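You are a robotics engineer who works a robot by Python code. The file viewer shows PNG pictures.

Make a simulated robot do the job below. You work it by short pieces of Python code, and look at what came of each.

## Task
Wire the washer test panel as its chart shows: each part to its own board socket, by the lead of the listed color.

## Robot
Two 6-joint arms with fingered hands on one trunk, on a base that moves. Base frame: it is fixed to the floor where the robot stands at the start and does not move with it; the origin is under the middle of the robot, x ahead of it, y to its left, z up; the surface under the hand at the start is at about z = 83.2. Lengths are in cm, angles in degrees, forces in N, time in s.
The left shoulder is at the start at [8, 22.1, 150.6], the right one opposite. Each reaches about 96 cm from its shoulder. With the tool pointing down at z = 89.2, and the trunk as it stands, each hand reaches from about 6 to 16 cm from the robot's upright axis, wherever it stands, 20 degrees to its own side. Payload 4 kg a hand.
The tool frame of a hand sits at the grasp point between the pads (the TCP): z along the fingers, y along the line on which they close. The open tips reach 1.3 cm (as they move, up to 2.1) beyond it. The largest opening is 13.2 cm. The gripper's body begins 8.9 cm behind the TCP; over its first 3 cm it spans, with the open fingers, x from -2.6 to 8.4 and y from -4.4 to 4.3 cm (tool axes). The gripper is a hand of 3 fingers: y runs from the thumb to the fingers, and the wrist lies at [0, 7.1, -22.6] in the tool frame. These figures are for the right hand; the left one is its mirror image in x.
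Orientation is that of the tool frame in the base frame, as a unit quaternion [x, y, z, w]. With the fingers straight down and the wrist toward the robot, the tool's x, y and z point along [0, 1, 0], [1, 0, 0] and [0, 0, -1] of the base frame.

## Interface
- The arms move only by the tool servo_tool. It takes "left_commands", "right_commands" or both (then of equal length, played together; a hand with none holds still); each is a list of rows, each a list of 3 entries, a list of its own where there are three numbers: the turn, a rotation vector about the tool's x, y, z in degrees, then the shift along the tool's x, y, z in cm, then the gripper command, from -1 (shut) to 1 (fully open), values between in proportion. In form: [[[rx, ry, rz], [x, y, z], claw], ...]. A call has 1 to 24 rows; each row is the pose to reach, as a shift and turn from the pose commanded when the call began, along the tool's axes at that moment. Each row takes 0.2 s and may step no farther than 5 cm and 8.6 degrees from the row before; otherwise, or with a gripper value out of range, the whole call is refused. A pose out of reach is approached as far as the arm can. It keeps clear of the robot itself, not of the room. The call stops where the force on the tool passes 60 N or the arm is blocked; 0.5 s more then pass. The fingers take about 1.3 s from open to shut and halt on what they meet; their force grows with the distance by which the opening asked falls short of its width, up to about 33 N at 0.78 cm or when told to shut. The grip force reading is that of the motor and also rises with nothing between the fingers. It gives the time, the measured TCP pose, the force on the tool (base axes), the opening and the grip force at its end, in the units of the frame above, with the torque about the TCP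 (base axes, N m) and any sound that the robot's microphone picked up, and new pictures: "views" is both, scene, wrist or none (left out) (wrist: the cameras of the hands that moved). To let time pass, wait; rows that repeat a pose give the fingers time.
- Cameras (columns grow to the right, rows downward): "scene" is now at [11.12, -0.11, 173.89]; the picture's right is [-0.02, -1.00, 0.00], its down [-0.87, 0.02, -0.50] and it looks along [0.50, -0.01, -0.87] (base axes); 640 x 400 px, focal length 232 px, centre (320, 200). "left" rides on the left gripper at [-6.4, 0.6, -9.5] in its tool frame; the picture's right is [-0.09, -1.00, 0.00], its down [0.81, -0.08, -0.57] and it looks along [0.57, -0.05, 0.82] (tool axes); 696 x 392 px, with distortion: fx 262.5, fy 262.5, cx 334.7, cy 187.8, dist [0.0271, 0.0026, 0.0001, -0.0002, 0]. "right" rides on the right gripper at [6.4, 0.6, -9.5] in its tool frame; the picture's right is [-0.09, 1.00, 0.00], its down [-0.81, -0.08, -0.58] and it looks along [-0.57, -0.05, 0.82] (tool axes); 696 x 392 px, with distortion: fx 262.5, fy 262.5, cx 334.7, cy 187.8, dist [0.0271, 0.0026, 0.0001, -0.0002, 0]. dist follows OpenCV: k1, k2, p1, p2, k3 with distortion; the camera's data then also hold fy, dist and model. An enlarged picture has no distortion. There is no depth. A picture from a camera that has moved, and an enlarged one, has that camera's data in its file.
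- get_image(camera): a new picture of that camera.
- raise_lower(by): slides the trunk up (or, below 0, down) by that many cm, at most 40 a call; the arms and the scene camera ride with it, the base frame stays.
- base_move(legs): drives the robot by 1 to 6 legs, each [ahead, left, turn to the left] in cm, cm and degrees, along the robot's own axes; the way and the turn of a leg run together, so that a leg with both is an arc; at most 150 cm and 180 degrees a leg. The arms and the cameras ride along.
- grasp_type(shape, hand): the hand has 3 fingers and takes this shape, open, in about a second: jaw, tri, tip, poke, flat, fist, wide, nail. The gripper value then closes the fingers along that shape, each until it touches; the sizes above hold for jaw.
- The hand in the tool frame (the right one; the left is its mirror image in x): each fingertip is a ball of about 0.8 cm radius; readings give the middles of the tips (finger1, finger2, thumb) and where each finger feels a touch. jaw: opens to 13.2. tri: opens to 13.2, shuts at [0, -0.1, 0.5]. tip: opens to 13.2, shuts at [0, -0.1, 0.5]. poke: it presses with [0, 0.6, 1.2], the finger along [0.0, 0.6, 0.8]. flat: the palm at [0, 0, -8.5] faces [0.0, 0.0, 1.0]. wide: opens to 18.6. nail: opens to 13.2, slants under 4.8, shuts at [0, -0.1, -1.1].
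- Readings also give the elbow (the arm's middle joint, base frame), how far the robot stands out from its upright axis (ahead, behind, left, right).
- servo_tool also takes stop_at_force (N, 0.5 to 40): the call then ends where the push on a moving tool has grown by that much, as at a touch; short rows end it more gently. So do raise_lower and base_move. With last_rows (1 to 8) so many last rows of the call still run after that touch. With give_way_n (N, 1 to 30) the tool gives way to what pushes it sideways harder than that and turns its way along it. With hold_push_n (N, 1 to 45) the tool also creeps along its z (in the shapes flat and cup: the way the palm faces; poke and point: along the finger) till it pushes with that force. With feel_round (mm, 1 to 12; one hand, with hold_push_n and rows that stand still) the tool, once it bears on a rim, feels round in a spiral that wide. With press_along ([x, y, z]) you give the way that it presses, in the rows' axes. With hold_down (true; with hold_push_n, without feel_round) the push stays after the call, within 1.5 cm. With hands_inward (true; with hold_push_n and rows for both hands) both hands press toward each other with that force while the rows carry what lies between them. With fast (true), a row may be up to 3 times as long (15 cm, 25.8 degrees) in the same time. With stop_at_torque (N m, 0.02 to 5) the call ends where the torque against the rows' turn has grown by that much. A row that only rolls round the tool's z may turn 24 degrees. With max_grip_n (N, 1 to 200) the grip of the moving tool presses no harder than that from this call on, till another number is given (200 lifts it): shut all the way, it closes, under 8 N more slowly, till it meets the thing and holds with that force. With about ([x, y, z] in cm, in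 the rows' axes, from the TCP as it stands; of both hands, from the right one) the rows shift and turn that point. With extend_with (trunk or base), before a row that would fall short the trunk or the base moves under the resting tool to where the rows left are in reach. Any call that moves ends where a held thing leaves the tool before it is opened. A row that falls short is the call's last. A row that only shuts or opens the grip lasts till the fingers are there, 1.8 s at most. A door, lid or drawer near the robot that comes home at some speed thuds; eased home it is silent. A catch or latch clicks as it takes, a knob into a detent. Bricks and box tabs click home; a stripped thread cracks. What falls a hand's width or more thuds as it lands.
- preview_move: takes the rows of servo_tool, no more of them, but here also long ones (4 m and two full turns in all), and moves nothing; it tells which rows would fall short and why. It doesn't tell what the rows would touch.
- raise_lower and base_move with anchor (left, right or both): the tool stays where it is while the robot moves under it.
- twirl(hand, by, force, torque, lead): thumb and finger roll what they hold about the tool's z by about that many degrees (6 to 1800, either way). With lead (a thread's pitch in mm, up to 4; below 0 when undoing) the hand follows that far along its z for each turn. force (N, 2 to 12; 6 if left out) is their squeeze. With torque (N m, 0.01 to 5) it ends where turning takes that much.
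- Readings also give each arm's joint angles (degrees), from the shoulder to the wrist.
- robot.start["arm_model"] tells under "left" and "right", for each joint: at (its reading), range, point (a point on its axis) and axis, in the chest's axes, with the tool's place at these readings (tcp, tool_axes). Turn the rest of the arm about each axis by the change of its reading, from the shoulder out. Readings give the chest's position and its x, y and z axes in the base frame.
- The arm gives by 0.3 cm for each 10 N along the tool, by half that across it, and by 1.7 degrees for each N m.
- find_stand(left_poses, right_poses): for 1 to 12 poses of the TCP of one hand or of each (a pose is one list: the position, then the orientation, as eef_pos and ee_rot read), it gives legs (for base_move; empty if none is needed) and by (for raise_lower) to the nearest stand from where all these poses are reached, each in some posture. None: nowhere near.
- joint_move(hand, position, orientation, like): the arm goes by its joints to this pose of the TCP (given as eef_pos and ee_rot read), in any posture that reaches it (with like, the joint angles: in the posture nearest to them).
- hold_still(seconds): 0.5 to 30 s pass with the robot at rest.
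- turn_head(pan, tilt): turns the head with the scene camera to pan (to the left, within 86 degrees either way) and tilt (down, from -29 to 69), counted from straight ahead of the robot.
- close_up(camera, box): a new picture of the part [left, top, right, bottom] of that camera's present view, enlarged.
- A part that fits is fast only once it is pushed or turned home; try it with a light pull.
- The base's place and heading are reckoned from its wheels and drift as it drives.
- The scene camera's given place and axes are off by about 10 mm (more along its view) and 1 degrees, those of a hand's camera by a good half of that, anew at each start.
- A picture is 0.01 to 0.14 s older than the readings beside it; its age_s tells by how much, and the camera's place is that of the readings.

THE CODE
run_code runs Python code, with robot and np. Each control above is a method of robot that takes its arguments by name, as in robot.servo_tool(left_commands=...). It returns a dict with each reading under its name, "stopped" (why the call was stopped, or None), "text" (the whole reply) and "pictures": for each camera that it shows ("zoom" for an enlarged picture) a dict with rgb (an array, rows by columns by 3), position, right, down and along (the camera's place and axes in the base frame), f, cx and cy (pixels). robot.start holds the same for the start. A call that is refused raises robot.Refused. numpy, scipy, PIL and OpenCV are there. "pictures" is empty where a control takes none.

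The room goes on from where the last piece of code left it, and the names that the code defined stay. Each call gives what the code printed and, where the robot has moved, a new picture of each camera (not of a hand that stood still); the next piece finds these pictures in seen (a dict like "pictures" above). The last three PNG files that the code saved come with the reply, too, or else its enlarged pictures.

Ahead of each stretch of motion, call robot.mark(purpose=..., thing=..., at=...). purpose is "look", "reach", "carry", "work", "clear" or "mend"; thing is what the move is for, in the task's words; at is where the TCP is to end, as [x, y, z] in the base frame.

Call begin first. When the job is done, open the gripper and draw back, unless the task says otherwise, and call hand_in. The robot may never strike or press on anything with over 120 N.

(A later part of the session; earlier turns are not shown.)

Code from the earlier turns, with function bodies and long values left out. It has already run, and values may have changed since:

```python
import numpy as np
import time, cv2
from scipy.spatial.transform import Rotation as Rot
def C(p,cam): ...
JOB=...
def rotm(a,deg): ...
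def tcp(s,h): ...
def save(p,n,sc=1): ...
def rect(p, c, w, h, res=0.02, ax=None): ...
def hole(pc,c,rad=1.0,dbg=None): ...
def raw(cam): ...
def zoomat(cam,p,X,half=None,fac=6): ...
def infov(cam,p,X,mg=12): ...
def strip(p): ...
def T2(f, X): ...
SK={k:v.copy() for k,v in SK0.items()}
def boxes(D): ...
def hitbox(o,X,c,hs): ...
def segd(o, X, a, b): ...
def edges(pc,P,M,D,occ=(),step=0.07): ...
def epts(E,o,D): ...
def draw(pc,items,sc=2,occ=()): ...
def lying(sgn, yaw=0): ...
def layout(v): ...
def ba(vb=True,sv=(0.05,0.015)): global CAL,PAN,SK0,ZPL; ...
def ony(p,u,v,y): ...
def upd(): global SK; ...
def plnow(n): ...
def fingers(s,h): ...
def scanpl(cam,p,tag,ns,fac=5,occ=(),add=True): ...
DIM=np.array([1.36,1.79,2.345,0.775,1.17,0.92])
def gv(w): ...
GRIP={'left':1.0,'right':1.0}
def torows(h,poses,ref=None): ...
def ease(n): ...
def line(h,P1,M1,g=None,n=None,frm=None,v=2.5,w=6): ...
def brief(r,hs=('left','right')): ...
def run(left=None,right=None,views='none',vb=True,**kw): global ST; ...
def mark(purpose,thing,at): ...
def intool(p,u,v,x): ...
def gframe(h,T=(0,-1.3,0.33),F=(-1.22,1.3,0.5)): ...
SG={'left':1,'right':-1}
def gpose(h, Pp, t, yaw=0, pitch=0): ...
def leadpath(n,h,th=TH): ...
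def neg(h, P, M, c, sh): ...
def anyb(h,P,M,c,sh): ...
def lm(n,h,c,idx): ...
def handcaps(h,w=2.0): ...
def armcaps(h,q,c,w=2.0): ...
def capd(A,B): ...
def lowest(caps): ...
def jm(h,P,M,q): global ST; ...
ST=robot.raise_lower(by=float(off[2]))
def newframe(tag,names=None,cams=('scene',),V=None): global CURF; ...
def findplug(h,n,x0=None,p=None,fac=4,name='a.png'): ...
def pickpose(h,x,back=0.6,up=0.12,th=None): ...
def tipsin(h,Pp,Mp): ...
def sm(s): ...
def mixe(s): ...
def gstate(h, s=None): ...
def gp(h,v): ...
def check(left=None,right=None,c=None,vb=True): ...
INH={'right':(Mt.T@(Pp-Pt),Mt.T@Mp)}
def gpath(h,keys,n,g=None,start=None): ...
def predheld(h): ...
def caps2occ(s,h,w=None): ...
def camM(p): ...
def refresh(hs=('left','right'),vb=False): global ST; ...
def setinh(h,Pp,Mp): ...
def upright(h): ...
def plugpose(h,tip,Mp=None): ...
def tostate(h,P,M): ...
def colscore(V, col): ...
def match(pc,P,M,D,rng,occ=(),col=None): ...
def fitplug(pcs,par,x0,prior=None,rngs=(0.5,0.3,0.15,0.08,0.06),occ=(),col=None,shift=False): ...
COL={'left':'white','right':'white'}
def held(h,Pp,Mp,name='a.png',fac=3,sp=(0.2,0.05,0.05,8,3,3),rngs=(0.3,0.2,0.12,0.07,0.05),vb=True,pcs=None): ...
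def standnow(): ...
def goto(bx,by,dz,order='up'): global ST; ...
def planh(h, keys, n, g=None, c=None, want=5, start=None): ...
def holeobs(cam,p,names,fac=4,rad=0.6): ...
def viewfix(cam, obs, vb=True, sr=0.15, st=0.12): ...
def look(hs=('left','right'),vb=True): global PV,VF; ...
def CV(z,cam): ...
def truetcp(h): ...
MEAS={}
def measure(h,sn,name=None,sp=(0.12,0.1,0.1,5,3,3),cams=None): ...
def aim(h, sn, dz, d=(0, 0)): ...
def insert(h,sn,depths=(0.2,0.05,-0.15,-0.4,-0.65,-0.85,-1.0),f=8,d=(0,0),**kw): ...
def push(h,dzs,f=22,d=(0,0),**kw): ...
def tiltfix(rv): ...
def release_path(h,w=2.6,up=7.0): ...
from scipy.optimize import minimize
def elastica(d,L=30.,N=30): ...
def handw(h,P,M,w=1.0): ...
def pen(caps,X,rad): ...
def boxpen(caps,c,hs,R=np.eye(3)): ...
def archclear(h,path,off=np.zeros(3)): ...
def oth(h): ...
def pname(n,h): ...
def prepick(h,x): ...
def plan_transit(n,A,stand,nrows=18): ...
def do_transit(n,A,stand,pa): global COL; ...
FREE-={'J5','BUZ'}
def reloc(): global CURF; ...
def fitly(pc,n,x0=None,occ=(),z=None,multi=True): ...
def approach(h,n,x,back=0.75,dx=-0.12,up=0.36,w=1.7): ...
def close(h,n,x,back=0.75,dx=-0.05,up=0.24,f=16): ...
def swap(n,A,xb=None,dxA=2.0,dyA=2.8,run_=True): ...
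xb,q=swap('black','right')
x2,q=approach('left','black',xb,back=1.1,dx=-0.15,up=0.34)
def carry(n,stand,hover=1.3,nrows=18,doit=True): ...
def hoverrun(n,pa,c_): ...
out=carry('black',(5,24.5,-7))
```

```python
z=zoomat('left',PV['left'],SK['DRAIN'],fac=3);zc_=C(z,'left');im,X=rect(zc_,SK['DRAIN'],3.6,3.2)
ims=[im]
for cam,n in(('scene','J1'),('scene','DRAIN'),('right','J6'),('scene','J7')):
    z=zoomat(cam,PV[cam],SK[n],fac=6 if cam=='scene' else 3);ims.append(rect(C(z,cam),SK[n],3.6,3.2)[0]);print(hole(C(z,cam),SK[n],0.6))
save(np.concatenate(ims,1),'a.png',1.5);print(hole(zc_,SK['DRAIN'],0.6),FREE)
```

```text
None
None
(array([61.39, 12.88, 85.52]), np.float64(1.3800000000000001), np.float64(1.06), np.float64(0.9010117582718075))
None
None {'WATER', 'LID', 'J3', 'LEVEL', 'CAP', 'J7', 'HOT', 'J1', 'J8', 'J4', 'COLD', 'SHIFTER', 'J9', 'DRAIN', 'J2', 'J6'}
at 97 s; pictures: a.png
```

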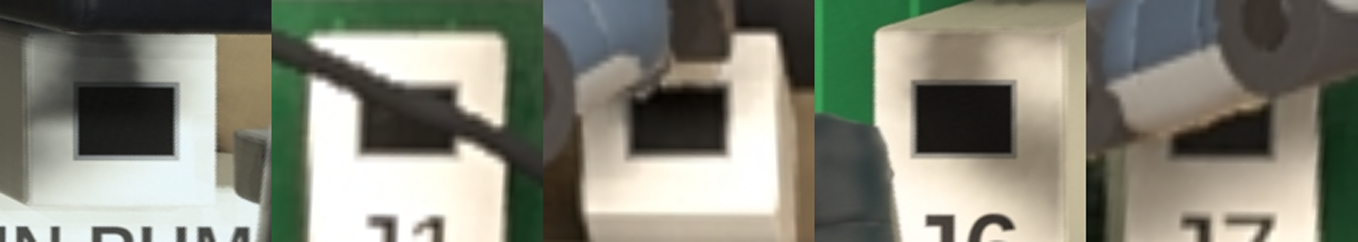

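```python
def hole(pc,c,rad=1.0):
    im,X=rect(pc,c,2*rad+2.4,2*rad+2.0)
    g=im.astype(np.float32).mean(2);inv=(im[...,0]==255)&(im[...,1]==0);L=cv2.GaussianBlur(np.log(g+12),(0,0),0.8)
    k=np.zeros((63,81),np.float32);k[:]=1;k[6:-6,6:-6]=0;k/=k.sum();d=np.zeros_like(k);d[10:-10,10:-10]=1;k-=d/d.sum()
    sc=cv2.filter2D(L,-1,k,borderType=cv2.BORDER_REPLICATE)
    m=np.linalg.norm(X[...,:2]-np.array(c)[:2],axis=2)<=rad;sc[~m]=-999
    i,j=np.unravel_index(sc.argmax(),sc.shape)
    if sc[i,j]<0.35 or inv[i-34:i+35,j-43:j+44].any(): return None
    G=cv2.GaussianBlur(g,(0,0),0.8)
    def side(Pf,Lf):
        # profiles run from inside to outside, 21 samples, nominal edge at 10
        gr=Lf[:,2:]-Lf[:,:-2];b=np.clip(gr.argmax(1),1,17);ar=np.arange(len(b))
        lo=Pf[ar,np.maximum(b-3,0)];hi=Pf[ar,np.minimum(b+4,20)];th=(lo+hi)/2;pos=np.full(len(b),np.nan)
        for a in ar:
            s=max(b[a]-3,0);w=np.nonzero(Pf[a,s:]>th[a])[0]
            if len(w) and w[0]>0: e=s+w[0];pos[a]=e-1+(th[a]-Pf[a,e-1])/(Pf[a,e]-Pf[a,e-1])
        ok=(hi+12>1.35*(lo+12))&np.isfinite(pos)
        if ok.mean()<0.55: return None
        md=np.median(pos[ok]);inl=ok&(np.abs(np.nan_to_num(pos)-md)<1.3)
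        return pos[inl].mean()-10 if inl.mean()>0.55 else None
    def cut(A): return [A[i-16:i+17,j+22:j+43],A[i-16:i+17,j-42:j-21][:,::-1],A[i+13:i+34,j-25:j+26].T,A[i-33:i-12,j-25:j+26].T[:,::-1]]
    e=[side(a,b) for a,b in zip(cut(G),cut(L))]
    if any(v is None for v in e): return None
    ww=(64+e[0]+e[1])*.02;hh=(46+e[2]+e[3])*.02
    if not(1.2<ww<1.42 and 0.83<hh<1.04): return None
    P=X[i,j]+np.array([-(e[2]-e[3])/2,-(e[0]-e[1])/2,0])*.02
    return P,ww,hh,1.0
look()
for h,sn in zip(('left','right'),JOB['black'][:2]): measure(h,sn,sp=(0.15,0.12,0.12,6,4,4));print(tipsin(h,*predheld(h)))
```

```text
left fix [-0.02  0.04 -0.02  0.04  0.07 -0.01] [('HOT', [-0.11, 0.2]), ('DRAIN', [-0.01, 0.13])] n 2 res 0.1
right fix [-0.02 -0.1  -0.01 -0.03  0.11  0.04] [('J1', [-0.02, -0.21]), ('J2', [-0.01, -0.17]), ('J6', [0.02, -0.18]), ('J7', [0.03, -0.16]), ('HOT', [-0.11, -0.32]), ('COLD', [-0.09, -0.21])] n 6 res 0.5
scene fix [ 0.01 -0.01 -0.01  0.01  0.01  0.01] [('J6', [-0.0, -0.0]), ('J8', [0.0, 0.0]), ('J9', [0.0, -0.0]), ('HOT', [-0.02, -0.01]), ('COLD', [-0.02, -0.01]), ('LID', [-0.0, 0.01])] n 8 res 0.3
held left [ 0.   -0.01 -0.    0.12  0.42 -0.13] (225, 0.63, 0.0147) sd [0.01 0.01 0.01 0.57 0.47 0.56]
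   left DRAIN tip err [ 0.02 -0.22  1.46] rot [-3.12  0.62  0.69] pts [37, 83, 105]
[[ 0.79 -1.65 -0.29]
 [-1.3  -0.12 -0.9 ]
 [ 1.41 -0.24 -0.88]]
held right [ 0.01  0.01 -0.01  0.02  0.15 -0.02] (265, 0.63, 0.013) sd [0.01 0.01 0.01 0.45 0.43 0.5 ]
   right J6 tip err [0.06 0.05 1.57] rot [ 0.7  -0.43 -4.27] pts [27, 134, 104]
[[ 0.79  1.67  0.07]
 [-1.19  0.25 -0.64]
 [ 1.29  0.11 -0.54]]
at 97 s; pictures: a.png, b.png
```

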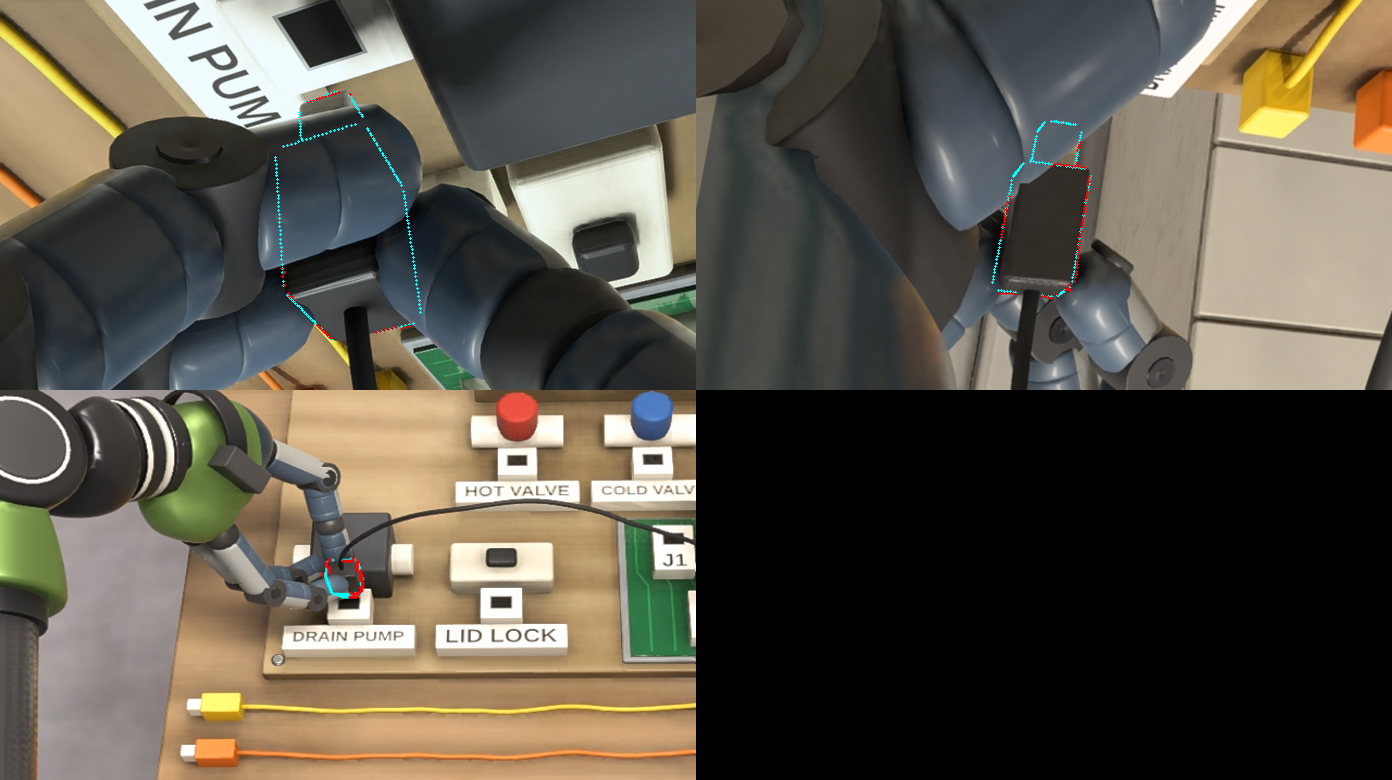

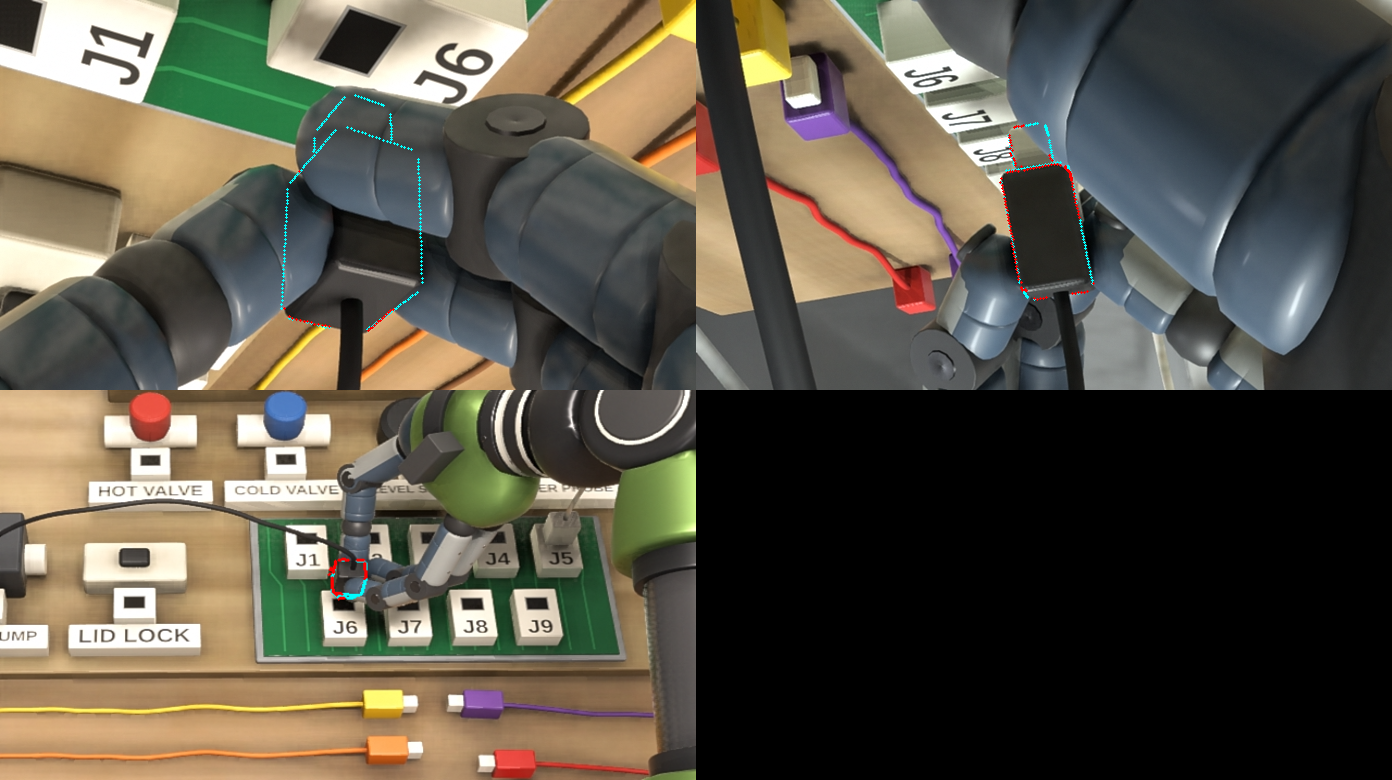

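```python
LEAN={'left':-4,'right':0}
def aim(h,sn,dz,d=(0,0)):
    Pp,Mp=MEAS[h];Md=rotm([0,1,0],LEAN[h])@upright(h);ax=Md[:,2]
    Pd=SK[sn]+[d[0],d[1],-0.25]+ax*(-0.25-dz-2.1);Pt,Mt=truetcp(h);R=Md@Mp.T
    P,M=tcp(ST,h);return P+(Pd+R@(Pt-Pp)-Pt),R@M
def lower(n,hs=('left','right'),dz=0.35):
    sn=dict(zip(('left','right'),JOB[n][:2]));pa={h:line(h,*aim(h,sn[h],dz),n=3) for h in hs}
    c_=check(pa.get('left'),pa.get('right'),vb=False);print(c_)
    if c_[0]<1.5 or not c_[2]: return False
    mark('carry',n+' lead',pa[hs[0]][-1][0]);r=run(pa.get('left'),pa.get('right'));look()
    return {h:measure(h,sn[h]) for h in hs}
o=lower('black')
```

```text
(18.7, 20.5, np.True_)
t 98.6 stopped None
  left [62.03 36.27 89.05] F [0.1, 0.8, 0.3] T [-0.01, 0.01, -0.02] w 0.46 gf 7.1 q [5.3, 5.8, 0.0, 93.0, 46.0, -64.8, 149.3]
  right [61.92 12.23 88.53] F [0.5, -0.1, -0.2] T [0.0, -0.02, -0.03] w 0.8 gf 15.5 q [2.4, 12.6, 0.0, 84.9, 44.5, -73.1, 150.1]
  > left_touch: [-, [0.91, 0.89, 0.46], [0.3, -0.33, 0.4]]
  > right_touch: [[0.71, 0.1, 1.11], [-0.9, 0.97, 0.38], [-0.26, -0.44, 0.34]]
  > left joints allow a turn about the tool's z of: [90.0, -10.0]
  > right joints allow a turn about the tool's z of: [10.0, -80.0]
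  err left [ 0.14 -0.12  0.07] [-0.4   0.17  0.  ]
  err right [-0.02 -0.1  -0.01] [ 0.25 -0.18 -0.09]
left fix [-0.05  0.01  0.03  0.01  0.09 -0.  ] [('HOT', [-0.08, 0.27])] n 1 res 0.1
right fix [-0.01 -0.08 -0.02 -0.08  0.11  0.12] [('J1', [-0.01, -0.25]), ('J2', [-0.01, -0.23]), ('J7', [0.01, -0.22]), ('HOT', [-0.07, -0.33]), ('COLD', [-0.06, -0.27])] n 5 res 0.3
scene fix [ 0.   -0.01 -0.01  0.01  0.01 -0.  ] [('J1', [0.02, -0.01]), ('J8', [-0.0, 0.01]), ('J9', [-0.0, 0.0]), ('HOT', [-0.02, -0.01]), ('LID', [0.01, 0.01]), ('CAP', [-0.0, -0.01])] n 6 res 0.4
held left [ 0.    0.04  0.05 -0.76  1.89  0.99] (165, 0.5, 0.0202) sd [0.01 0.02 0.01 0.62 0.93 1.19]
   left DRAIN tip err [ 0.05 -0.07  0.34] rot [-0.98 -5.79 -0.96] pts [30, 35, 100]
held right [-0.02  0.01  0.02 -0.02  0.03 -2.8 ] (281, 0.68, 0.0144) sd [0.01 0.01 0.01 0.55 0.38 0.67]
   right J6 tip err [-0.06 -0.02  0.31] rot [ 0.22 -0.25  2.65] pts [28, 146, 107]
at 99 s; pictures: scene, right, left, a.png, b.png
```

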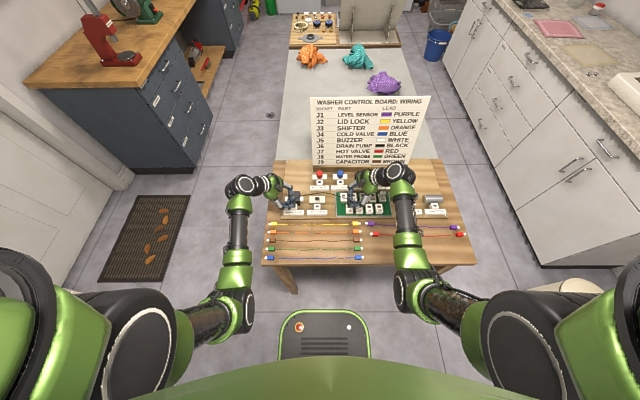

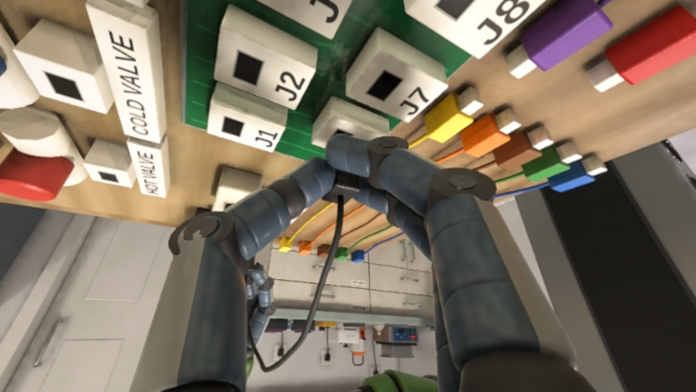

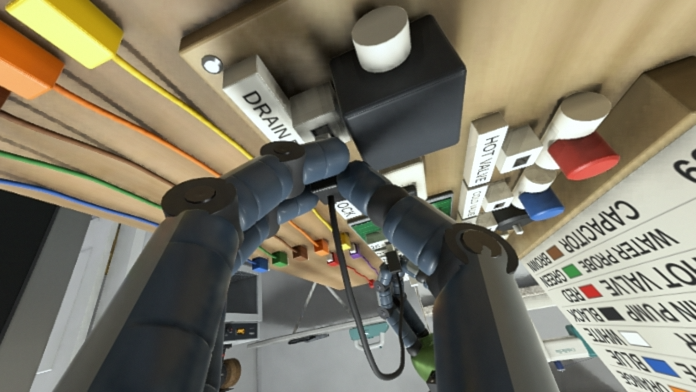

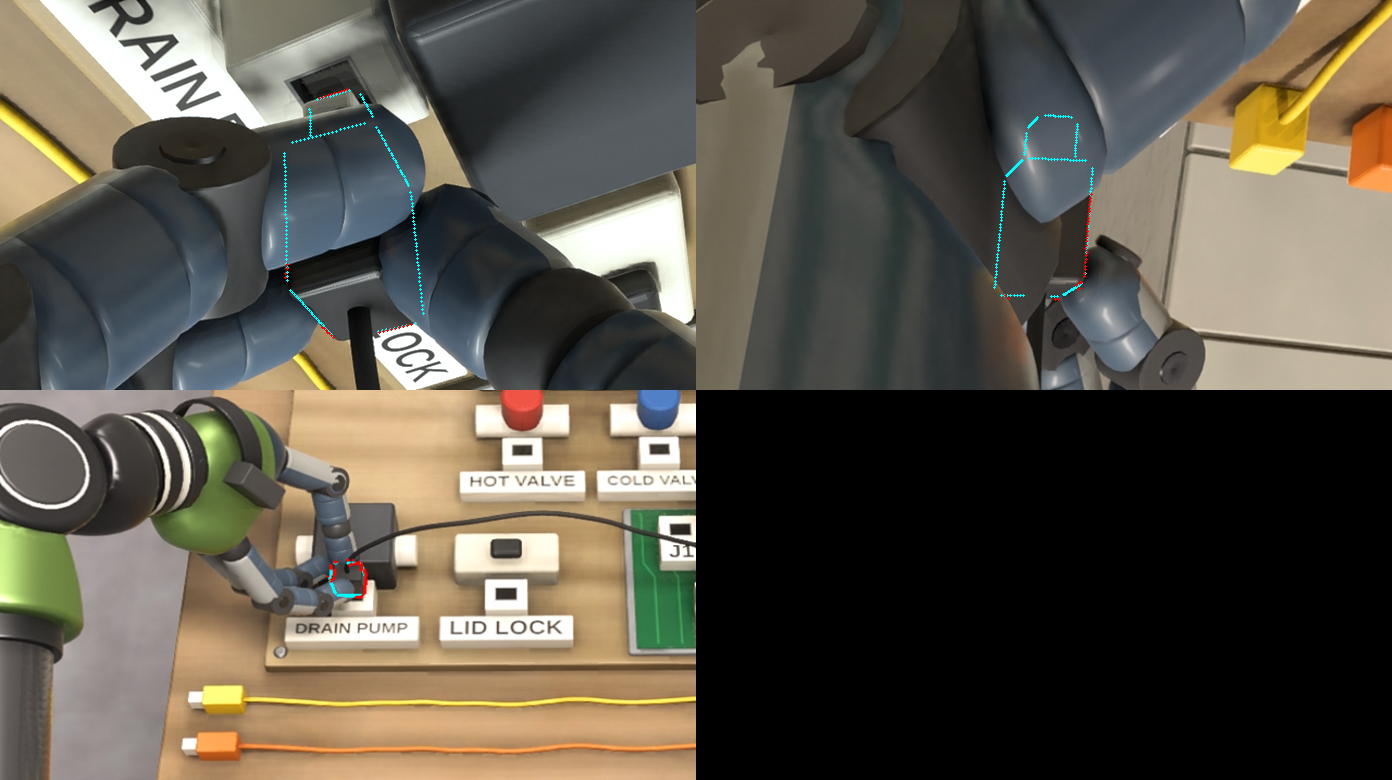

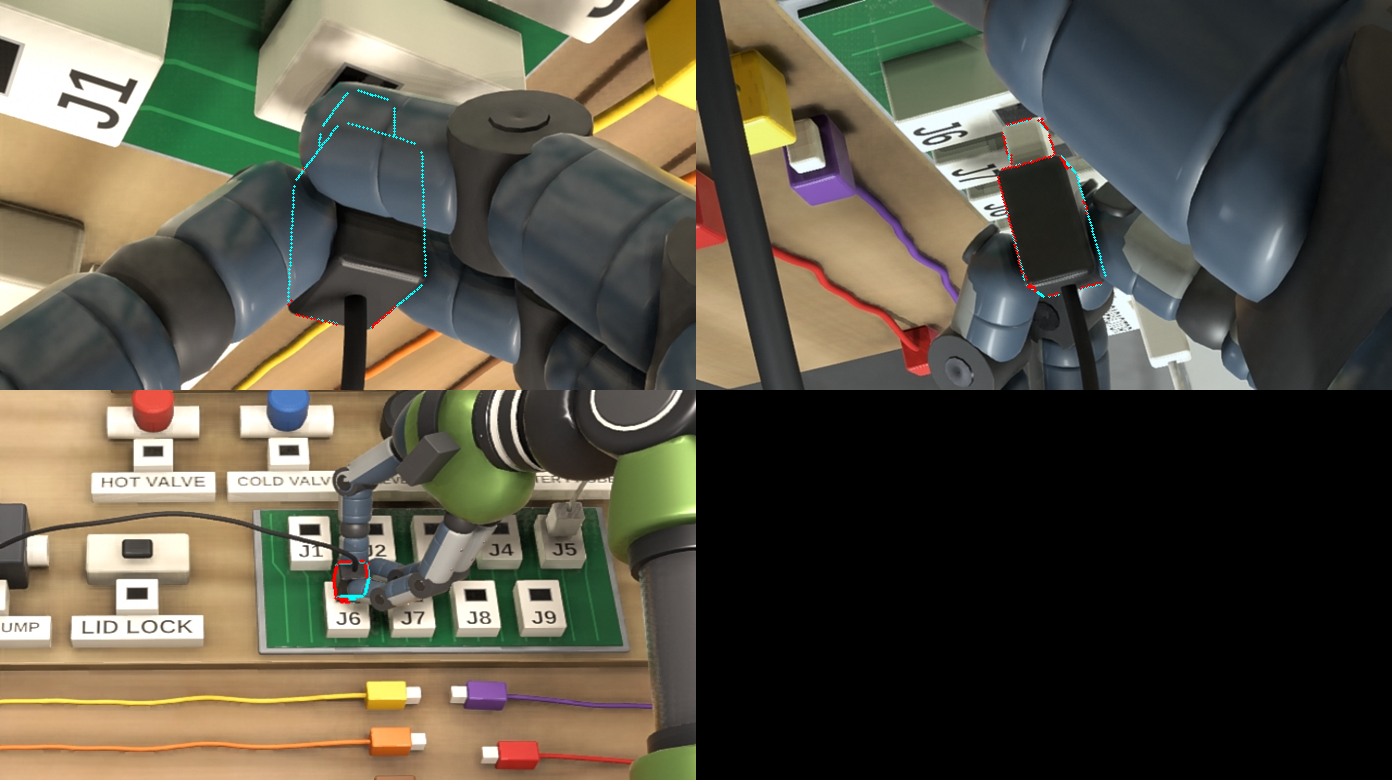

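```python
def aimt(h,sn,dz,d=(0,0),k=0.5):
    # as aim, but corrects only part of the measured tilt
    Pp,Mp=MEAS[h];Mf=rotm([0,1,0],LEAN[h])@upright(h);R=Rot.from_rotvec(k*Rot.from_matrix(Mf@Mp.T).as_rotvec()).as_matrix();ax=(R@Mp)[:,2]
    Pd=SK[sn]+[d[0],d[1],-0.15]+ax*(-0.15-dz-2.1);Pt,Mt=truetcp(h)
    P,M=tcp(ST,h);return P+(Pd+R@(Pt-Pp)-Pt),R@M
def insert(h,sn,depths=(0.2,0.05,-0.15,-0.35,-0.55),f=6,d=(0,0),k=0.5,**kw):
    path=[(*aimt(h,sn,z,d,k),GRIP[h]) for z in depths]
    mark('work',COL[h]+' lead',path[-1][0])
    return run(**{h:path},stop_at_force=f,**kw)
def depth(h,sn):
    # blade depth from the hand's own travel (plug taken as fixed in the pinch)
    Pt,Mt=truetcp(h);Pp,Mp=Pt+Mt@INH[h][0],Mt@INH[h][1];e=Pp+Mp[:,2]*2.1-SK[sn]
    print('  by hand: tip',e,'rot',np.degrees(Rot.from_matrix(Mp@upright(h).T).as_rotvec()));return e
def snapshot(h,name='c.png'):
    Pp,Mp=predheld(h);ims=[]
    for cam in(h,oth(h),'scene'):
        if infov(cam,PV[cam],Pp,5): ims.append(cv2.resize(zoomat(cam,PV[cam],Pp+Mp[:,2]*0.8,fac=3.5 if cam==h else 6 if cam!='scene' else 9)['rgb'],(696,390)))
    save(np.concatenate([np.concatenate((ims+[ims[0]*0]*3)[:2],1),np.concatenate((ims+[ims[0]*0]*3)[2:4],1)],0),name)
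r=insert('left','DRAIN',max_grip_n=22)
FREE.discard('DRAIN');look(vb=False);e=depth('left','DRAIN');snapshot('left')
```

```text
t 100.3 stopped None
  left [61.85 36.49 88.38] F [-1.1, 0.5, 4.4] T [-0.03, 0.02, -0.01] w 0.43 gf 21.9 q [5.0, 5.9, 0.0, 92.0, 45.1, -64.0, 149.8]
  > left_touch: [-, [0.91, 0.92, 0.38], [0.04, -0.28, 0.44]]
  > right_touch: [[0.67, 0.12, 1.12], [-0.85, 0.9, 0.41], [-0.25, -0.39, 0.27]]
  > left joints allow a turn about the tool's z of: [90.0, -10.0]
  err left [-0.12  0.04  0.26] [ 0.06 -0.28 -0.  ]
  by hand: tip [ 0.03  0.05 -0.29] rot [-0.41 -5.14 -0.3 ]
at 100 s; pictures: scene, left, c.png
```

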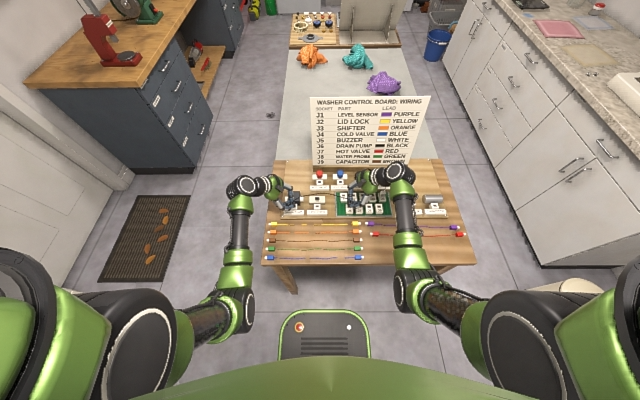

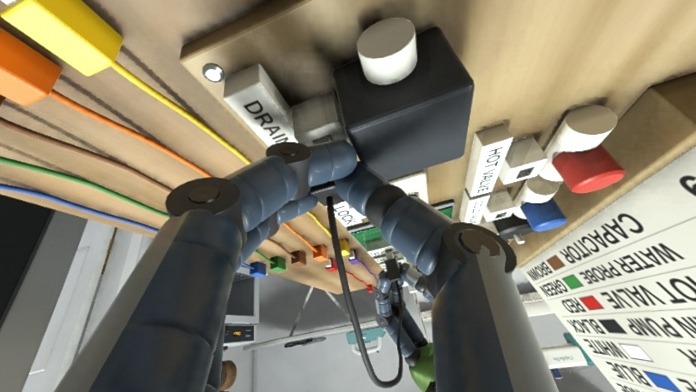

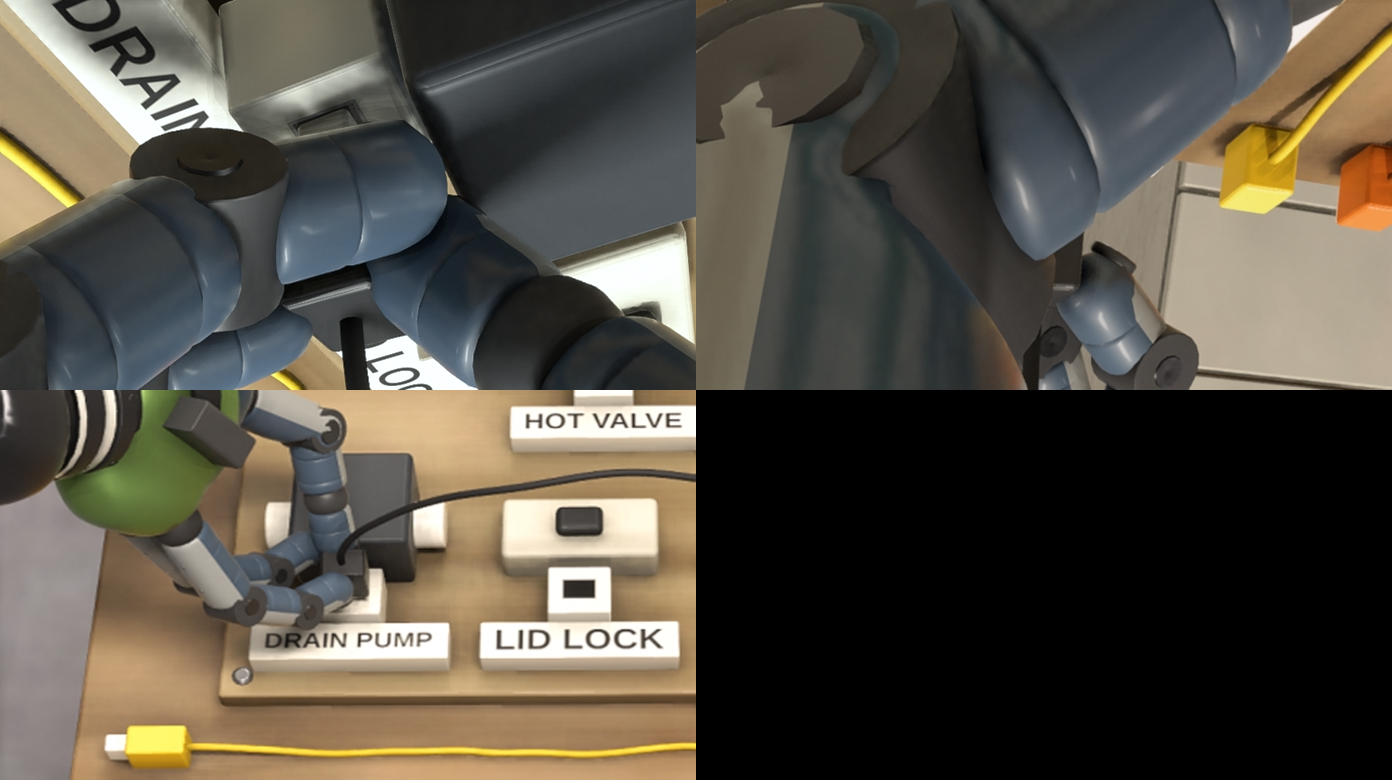

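```python
r=push('left',(0.15,0.35,0.55,0.75,0.9,1.05,1.2),f=22,d=(0.08,-0.1),max_grip_n=28)
look(vb=False);e=depth('left','DRAIN');snapshot('left')
```

```text
t 102.0 stopped None
  left [61.93 36.39 87.96] F [-7.0, -1.5, 23.0] T [-0.02, 0.07, -0.03] w 0.62 gf 28.2 q [5.0, 6.3, 0.0, 90.7, 45.8, -63.4, 149.0]
  > left_touch: [-, [1.0, 1.02, 0.37], [-0.02, -0.34, 0.18]]
  > right_touch: [[0.75, 0.11, 1.04], [-0.87, 0.87, 0.44], [-0.39, -0.43, 0.23]]
  > left joints allow a turn about the tool's z of: [90.0, -10.0]
  err left [-0.07 -0.01  0.81] [-0.38 -0.12 -0.09]
  by hand: tip [ 0.13 -0.12 -0.64] rot [-0.72 -5.33 -0.47]
at 102 s; pictures: scene, left, c.png
```

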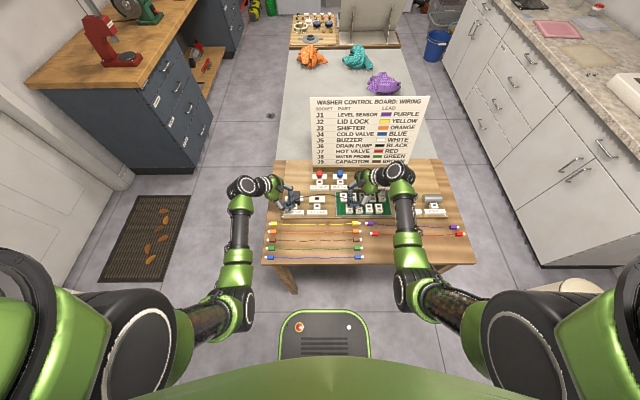

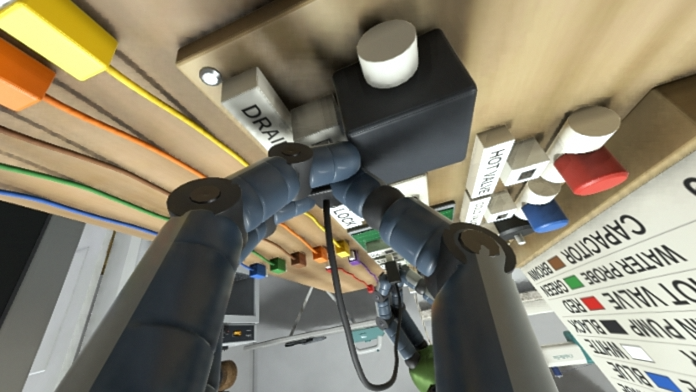

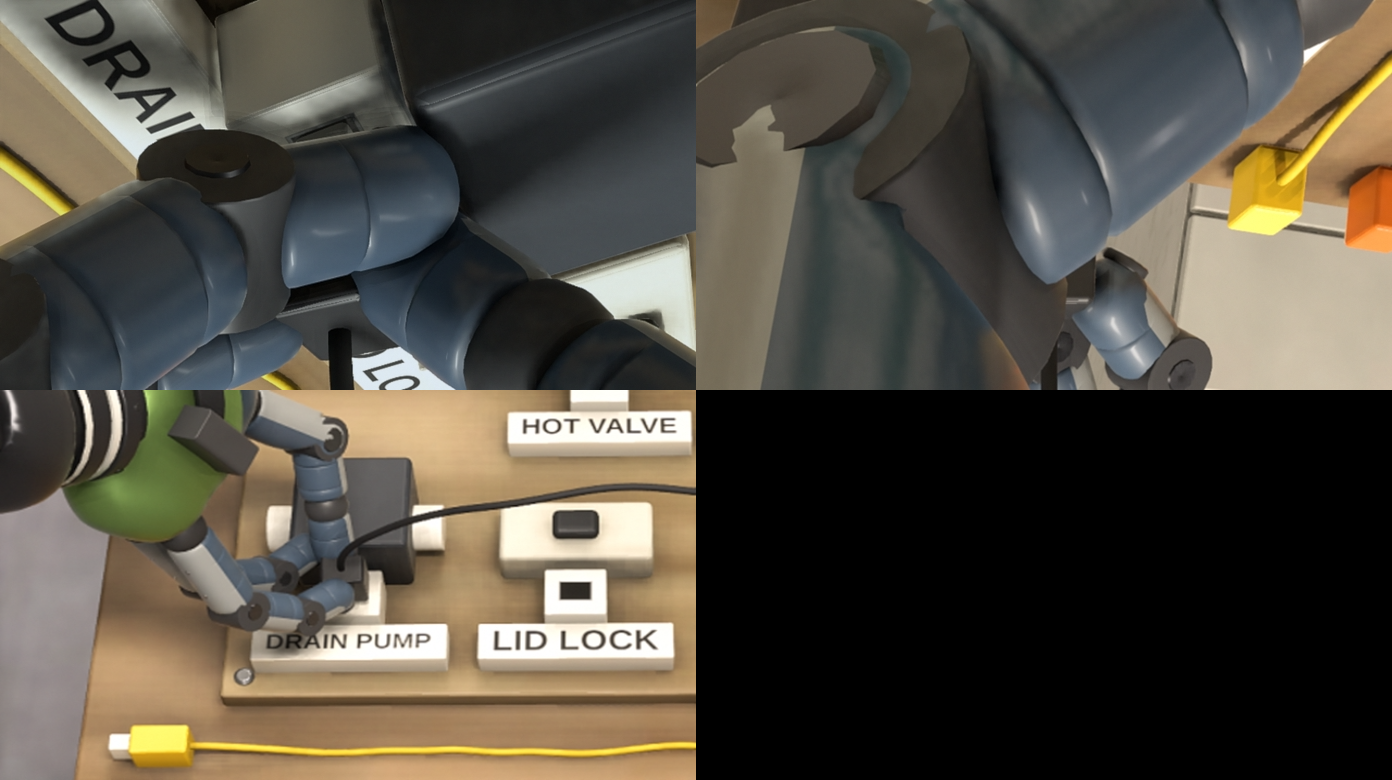

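```python
print(ST['left_fingertips'])
def inhole(h,sn,x0=(0.45,0,0,0),name='a.png',cams=None):
    # plug with its blade in the hole: depth, tilt about x, y, yaw, small slack
    occ=caps2occ(ST,'left')+caps2occ(ST,'right');pcs=[]
    def par(x):
        M=Rot.from_rotvec(np.radians(x[1:4])).as_matrix()@upright(h)
        return SK[sn]+[x[4],x[5],-x[0]/2]+M[:,2]*(x[0]/2-2.1),M,DIM
    x0=np.r_[x0,0,0.]
    for cam in cams or (h,oth(h),'scene'):
        if infov(cam,PV[cam],SK[sn],5):
            pc=CV(zoomat(cam,PV[cam],SK[sn]+[0,0,1.5],fac=3.5 if cam==h else 6),cam);pc['sig']=0.03 if cam==h else 0.045;pcs.append(pc)
    x,q=fitplug(pcs,par,x0,prior=lambda x:(x-x0)/[0.3,5,5,3,0.03,0.03],rngs=(0.3,0.2,0.12,0.07,0.05),occ=occ,col=COL[h]);it=par(x);ims=[]
    for pc in pcs:
        im=draw(pc,[it],1,())
        for p2,m in fitplug.last[1]:
            if p2 is pc:
                for u,v in m[1]: cv2.circle(im,(int(u),int(v)),1,(255,0,0),-1)
        ims.append(cv2.resize(im,(696,390)))
    ims+=[ims[0]*0]*3;save(np.concatenate([np.concatenate(ims[:2],1),np.concatenate(ims[2:4],1)],0),name)
    print('inhole',sn,x,q);return x,it
x,it=inhole('left','DRAIN',(0.45,0,-8,0))
Pt,Mt=truetcp('left');TP=Pt+np.array(ST['left_fingertips'])@Mt.T
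print('tips rel socket',TP-SK['DRAIN'],'\n in plug',(TP-it[0])@it[1])
```

```text
[[-1.27, -0.21, -0.06], [1.2, 1.49, 0.5], [0.0, -0.58, 0.21]]
inhole DRAIN [ 0.4   2.56 -6.98  1.44 -0.01  0.05] (135, 0.66, 0.013)
tips rel socket [[ 1.08  1.69  2.18]
 [-1.55  0.15  2.32]
 [ 0.84  0.4   2.51]] 
 in plug [[ 1.41 -1.71 -0.25]
 [-1.21 -0.25 -0.77]
 [ 1.19 -0.44 -0.66]]
at 102 s; pictures: a.png
```

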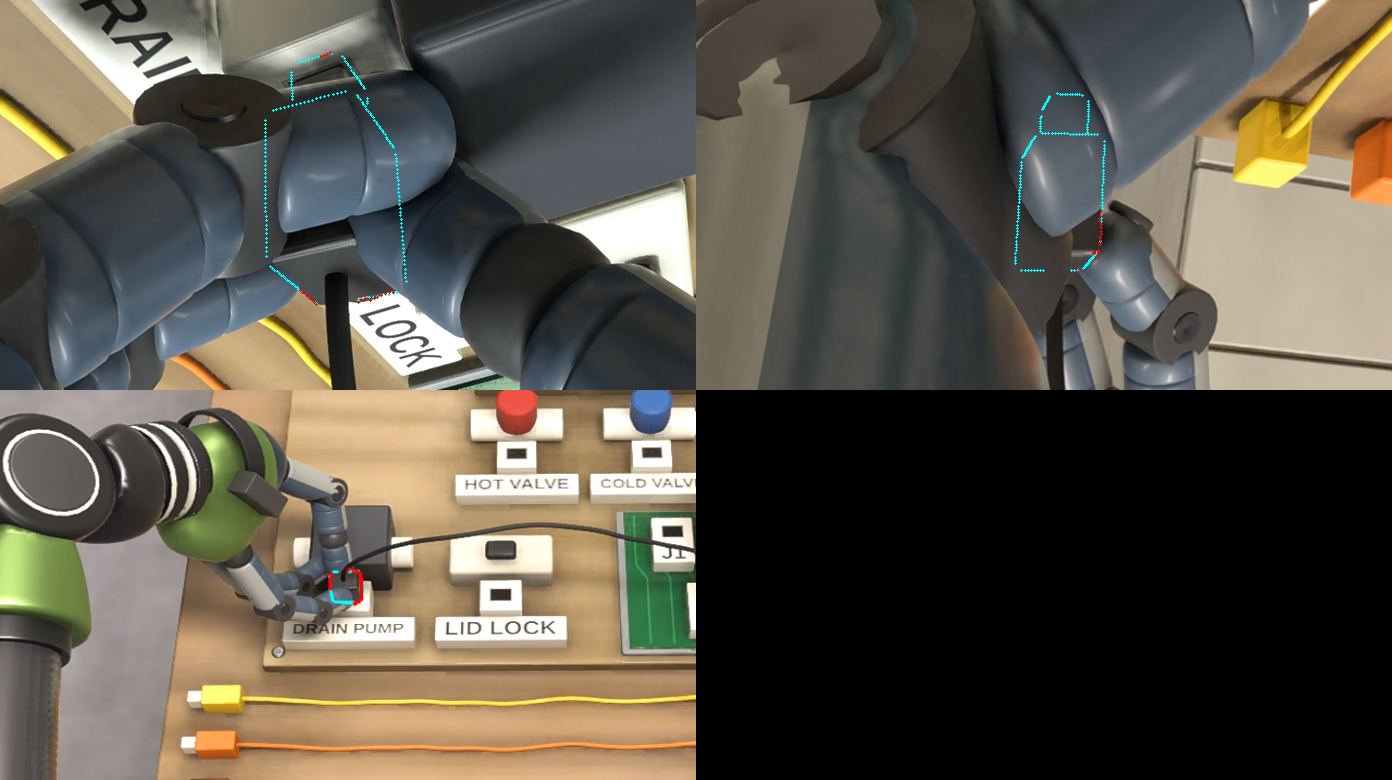

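```python
P,M=tcp(ST,'left');g=GRIP['left'];d=np.array([0.2,0.1,0])
path=[(P+d*0.5+[0,0,0.45],M,g),(P+d+[0,0,0.5],M,g),(P+d+[0,0,0.3],M,g),(P+d+[0,0,0.1],M,g),(P+d+[0,0,-0.05],M,g),(P+d+[0,0,-0.15],M,g)]
mark('work','black lead',path[-1][0]);r=run(left=path,max_grip_n=24)
look(vb=False);e=depth('left','DRAIN');x,it=inhole('left','DRAIN',(0.55,0,-3,0))
Pt,Mt=truetcp('left');TP=Pt+np.array(ST['left_fingertips'])@Mt.T
print('tips rel socket',TP-SK['DRAIN'],'\n in plug',(TP-it[0])@it[1])
```

```text
t 103.4 stopped None
  left [62.09 36.36 88.04] F [-8.4, 0.9, 25.6] T [-0.07, 0.07, -0.08] w 0.63 gf 24.0 q [5.0, 6.5, 0.0, 90.3, 45.9, -63.4, 148.8]
  > left_touch: [-, [0.88, 1.03, 0.38], [-0.14, -0.27, 0.28]]
  > right_touch: [[0.75, 0.13, 1.06], [-0.97, 0.92, 0.35], [-0.28, -0.42, 0.24]]
  > left joints allow a turn about the tool's z of: [90.0, -10.0]
  err left [-0.2  -0.1   0.19] [-0.16  0.16 -0.06]
  by hand: tip [ 0.2  -0.18 -0.65] rot [-0.72 -5.28 -0.53]
inhole DRAIN [ 0.74  1.27 -3.05  2.83  0.01  0.04] (105, 0.5, 0.0206)
tips rel socket [[ 0.99  1.51  2.06]
 [-1.48  0.09  2.31]
 [ 1.02  0.33  2.65]] 
 in plug [[ 1.18 -1.47 -0.61]
 [-1.33 -0.18 -1.02]
 [ 1.19 -0.31 -1.23]]
at 103 s; pictures: scene, a.png
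```

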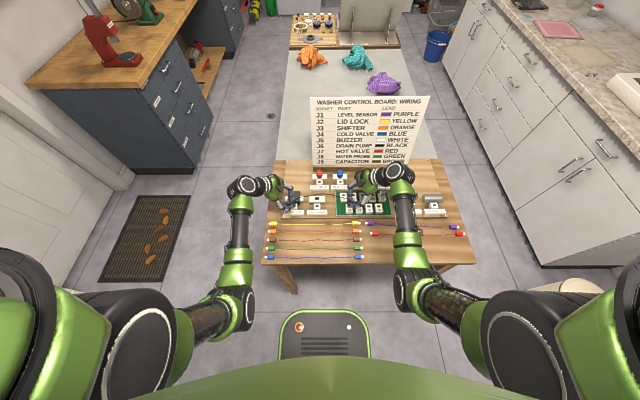

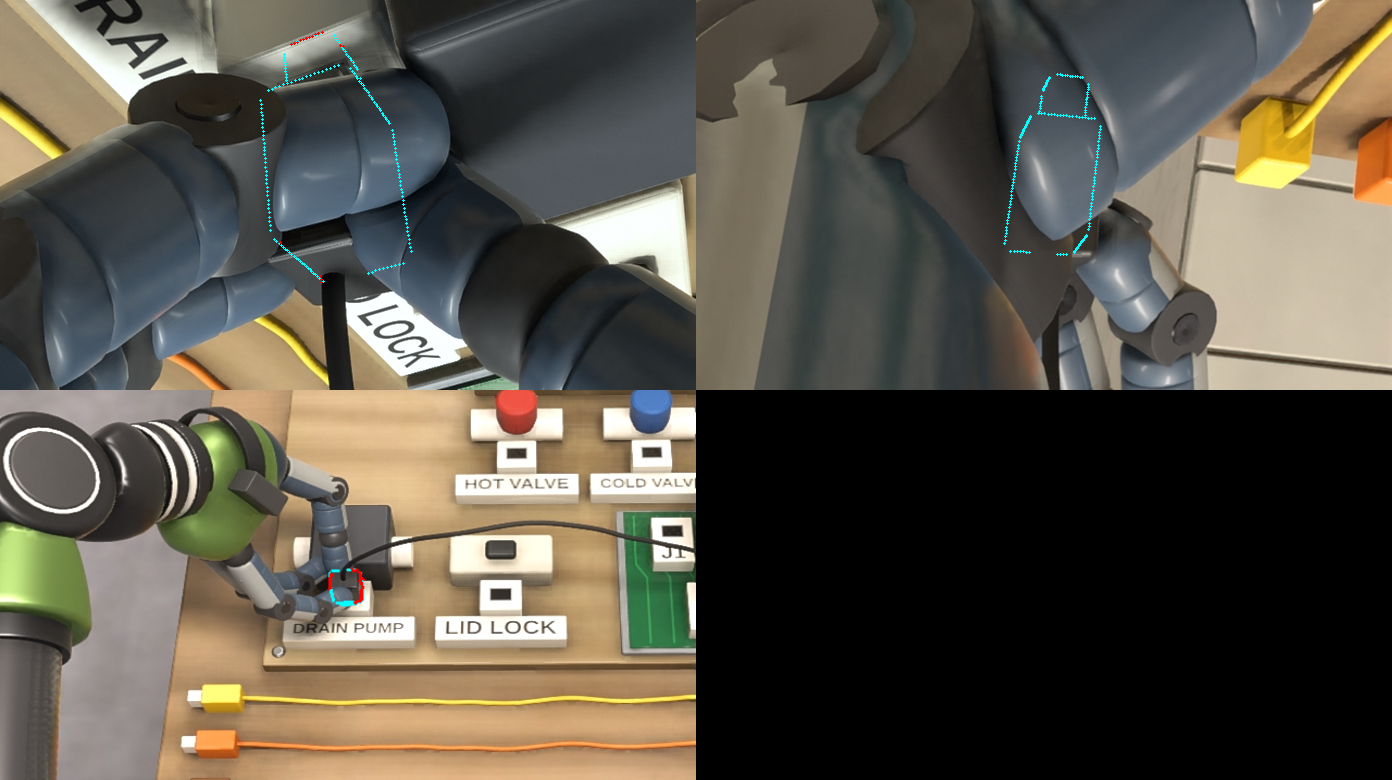

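```python
def pinned(d,L=30.,N=30,gw=0.004):
    def pts(th): return np.r_[[[0,0]],np.cumsum(np.stack([np.cos(th),np.sin(th)],1)*L/N,0)]
    def f(th):
        a=np.r_[th,-np.pi/2];p=pts(th);return (np.diff(a)**2).sum()+2*((p[-1]-[d,1])**2).sum()+gw*p[:,1].sum()
    th=minimize(f,np.linspace(1.5,-1.5,N)).x;return round(float(np.degrees(th[0])))
for gw in(0,0.004,0.01): print(gw,[(d,pinned(d,gw=gw)) for d in(22.5,18,16,14,12,10)])
P,M=tcp(ST,'left');g=GRIP['left']
pl_=[(P+[-0.15,0,0.5],M,g),(P+[-0.22,0,0.85],M,g),(P+[-0.22,0,0.9],M,g)]
mark('mend','black lead',pl_[-1][0]);r=run(left=pl_,max_grip_n=14)
look(vb=False);x,it=inhole('left','DRAIN',(0.4,1,-5,0))
Pt,Mt=truetcp('left');TP=Pt+np.array(ST['left_fingertips'])@Mt.T
print('tips rel socket',TP-SK['DRAIN'],'\n in plug',(TP-it[0])@it[1])
```

```text
0 [(22.5, 49), (18, 72), (16, 81), (14, 91), (12, 100), (10, 110)]
0.004 [(22.5, 35), (18, 71), (16, 84), (14, 99), (12, 115), (10, 136)]
0.01 [(22.5, -64), (18, -85), (16, 147), (14, 217), (12, 312), (10, 305)]
t 104.7 stopped None
  left [62.08 36.37 88.11] F [-2.6, -0.4, 9.4] T [-0.04, 0.02, -0.05] w 0.45 gf 14.6 q [5.0, 6.2, 0.0, 91.2, 45.4, -63.8, 149.4]
  > left_touch: [-, [0.9, 1.05, 0.46], [0.02, -0.34, 0.41]]
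  > right_touch: [[0.72, 0.07, 1.07], [-0.84, 0.95, 0.47], [-0.3, -0.32, 0.25]]
  > left joints allow a turn about the tool's z of: [90.0, -10.0]
  err left [ 0.23  0.08 -0.74] [ 0.1   0.09 -0.03]
inhole DRAIN [ 0.39  2.15 -8.68  1.36 -0.02  0.04] (137, 0.56, 0.0162)
tips rel socket [[ 0.99  1.61  2.08]
 [-1.54  0.23  2.48]
 [ 0.95  0.47  2.66]] 
 in plug [[ 1.38 -1.63 -0.13]
 [-1.09 -0.32 -0.95]
 [ 1.4  -0.5  -0.75]]
at 105 s; pictures: scene, a.png
```

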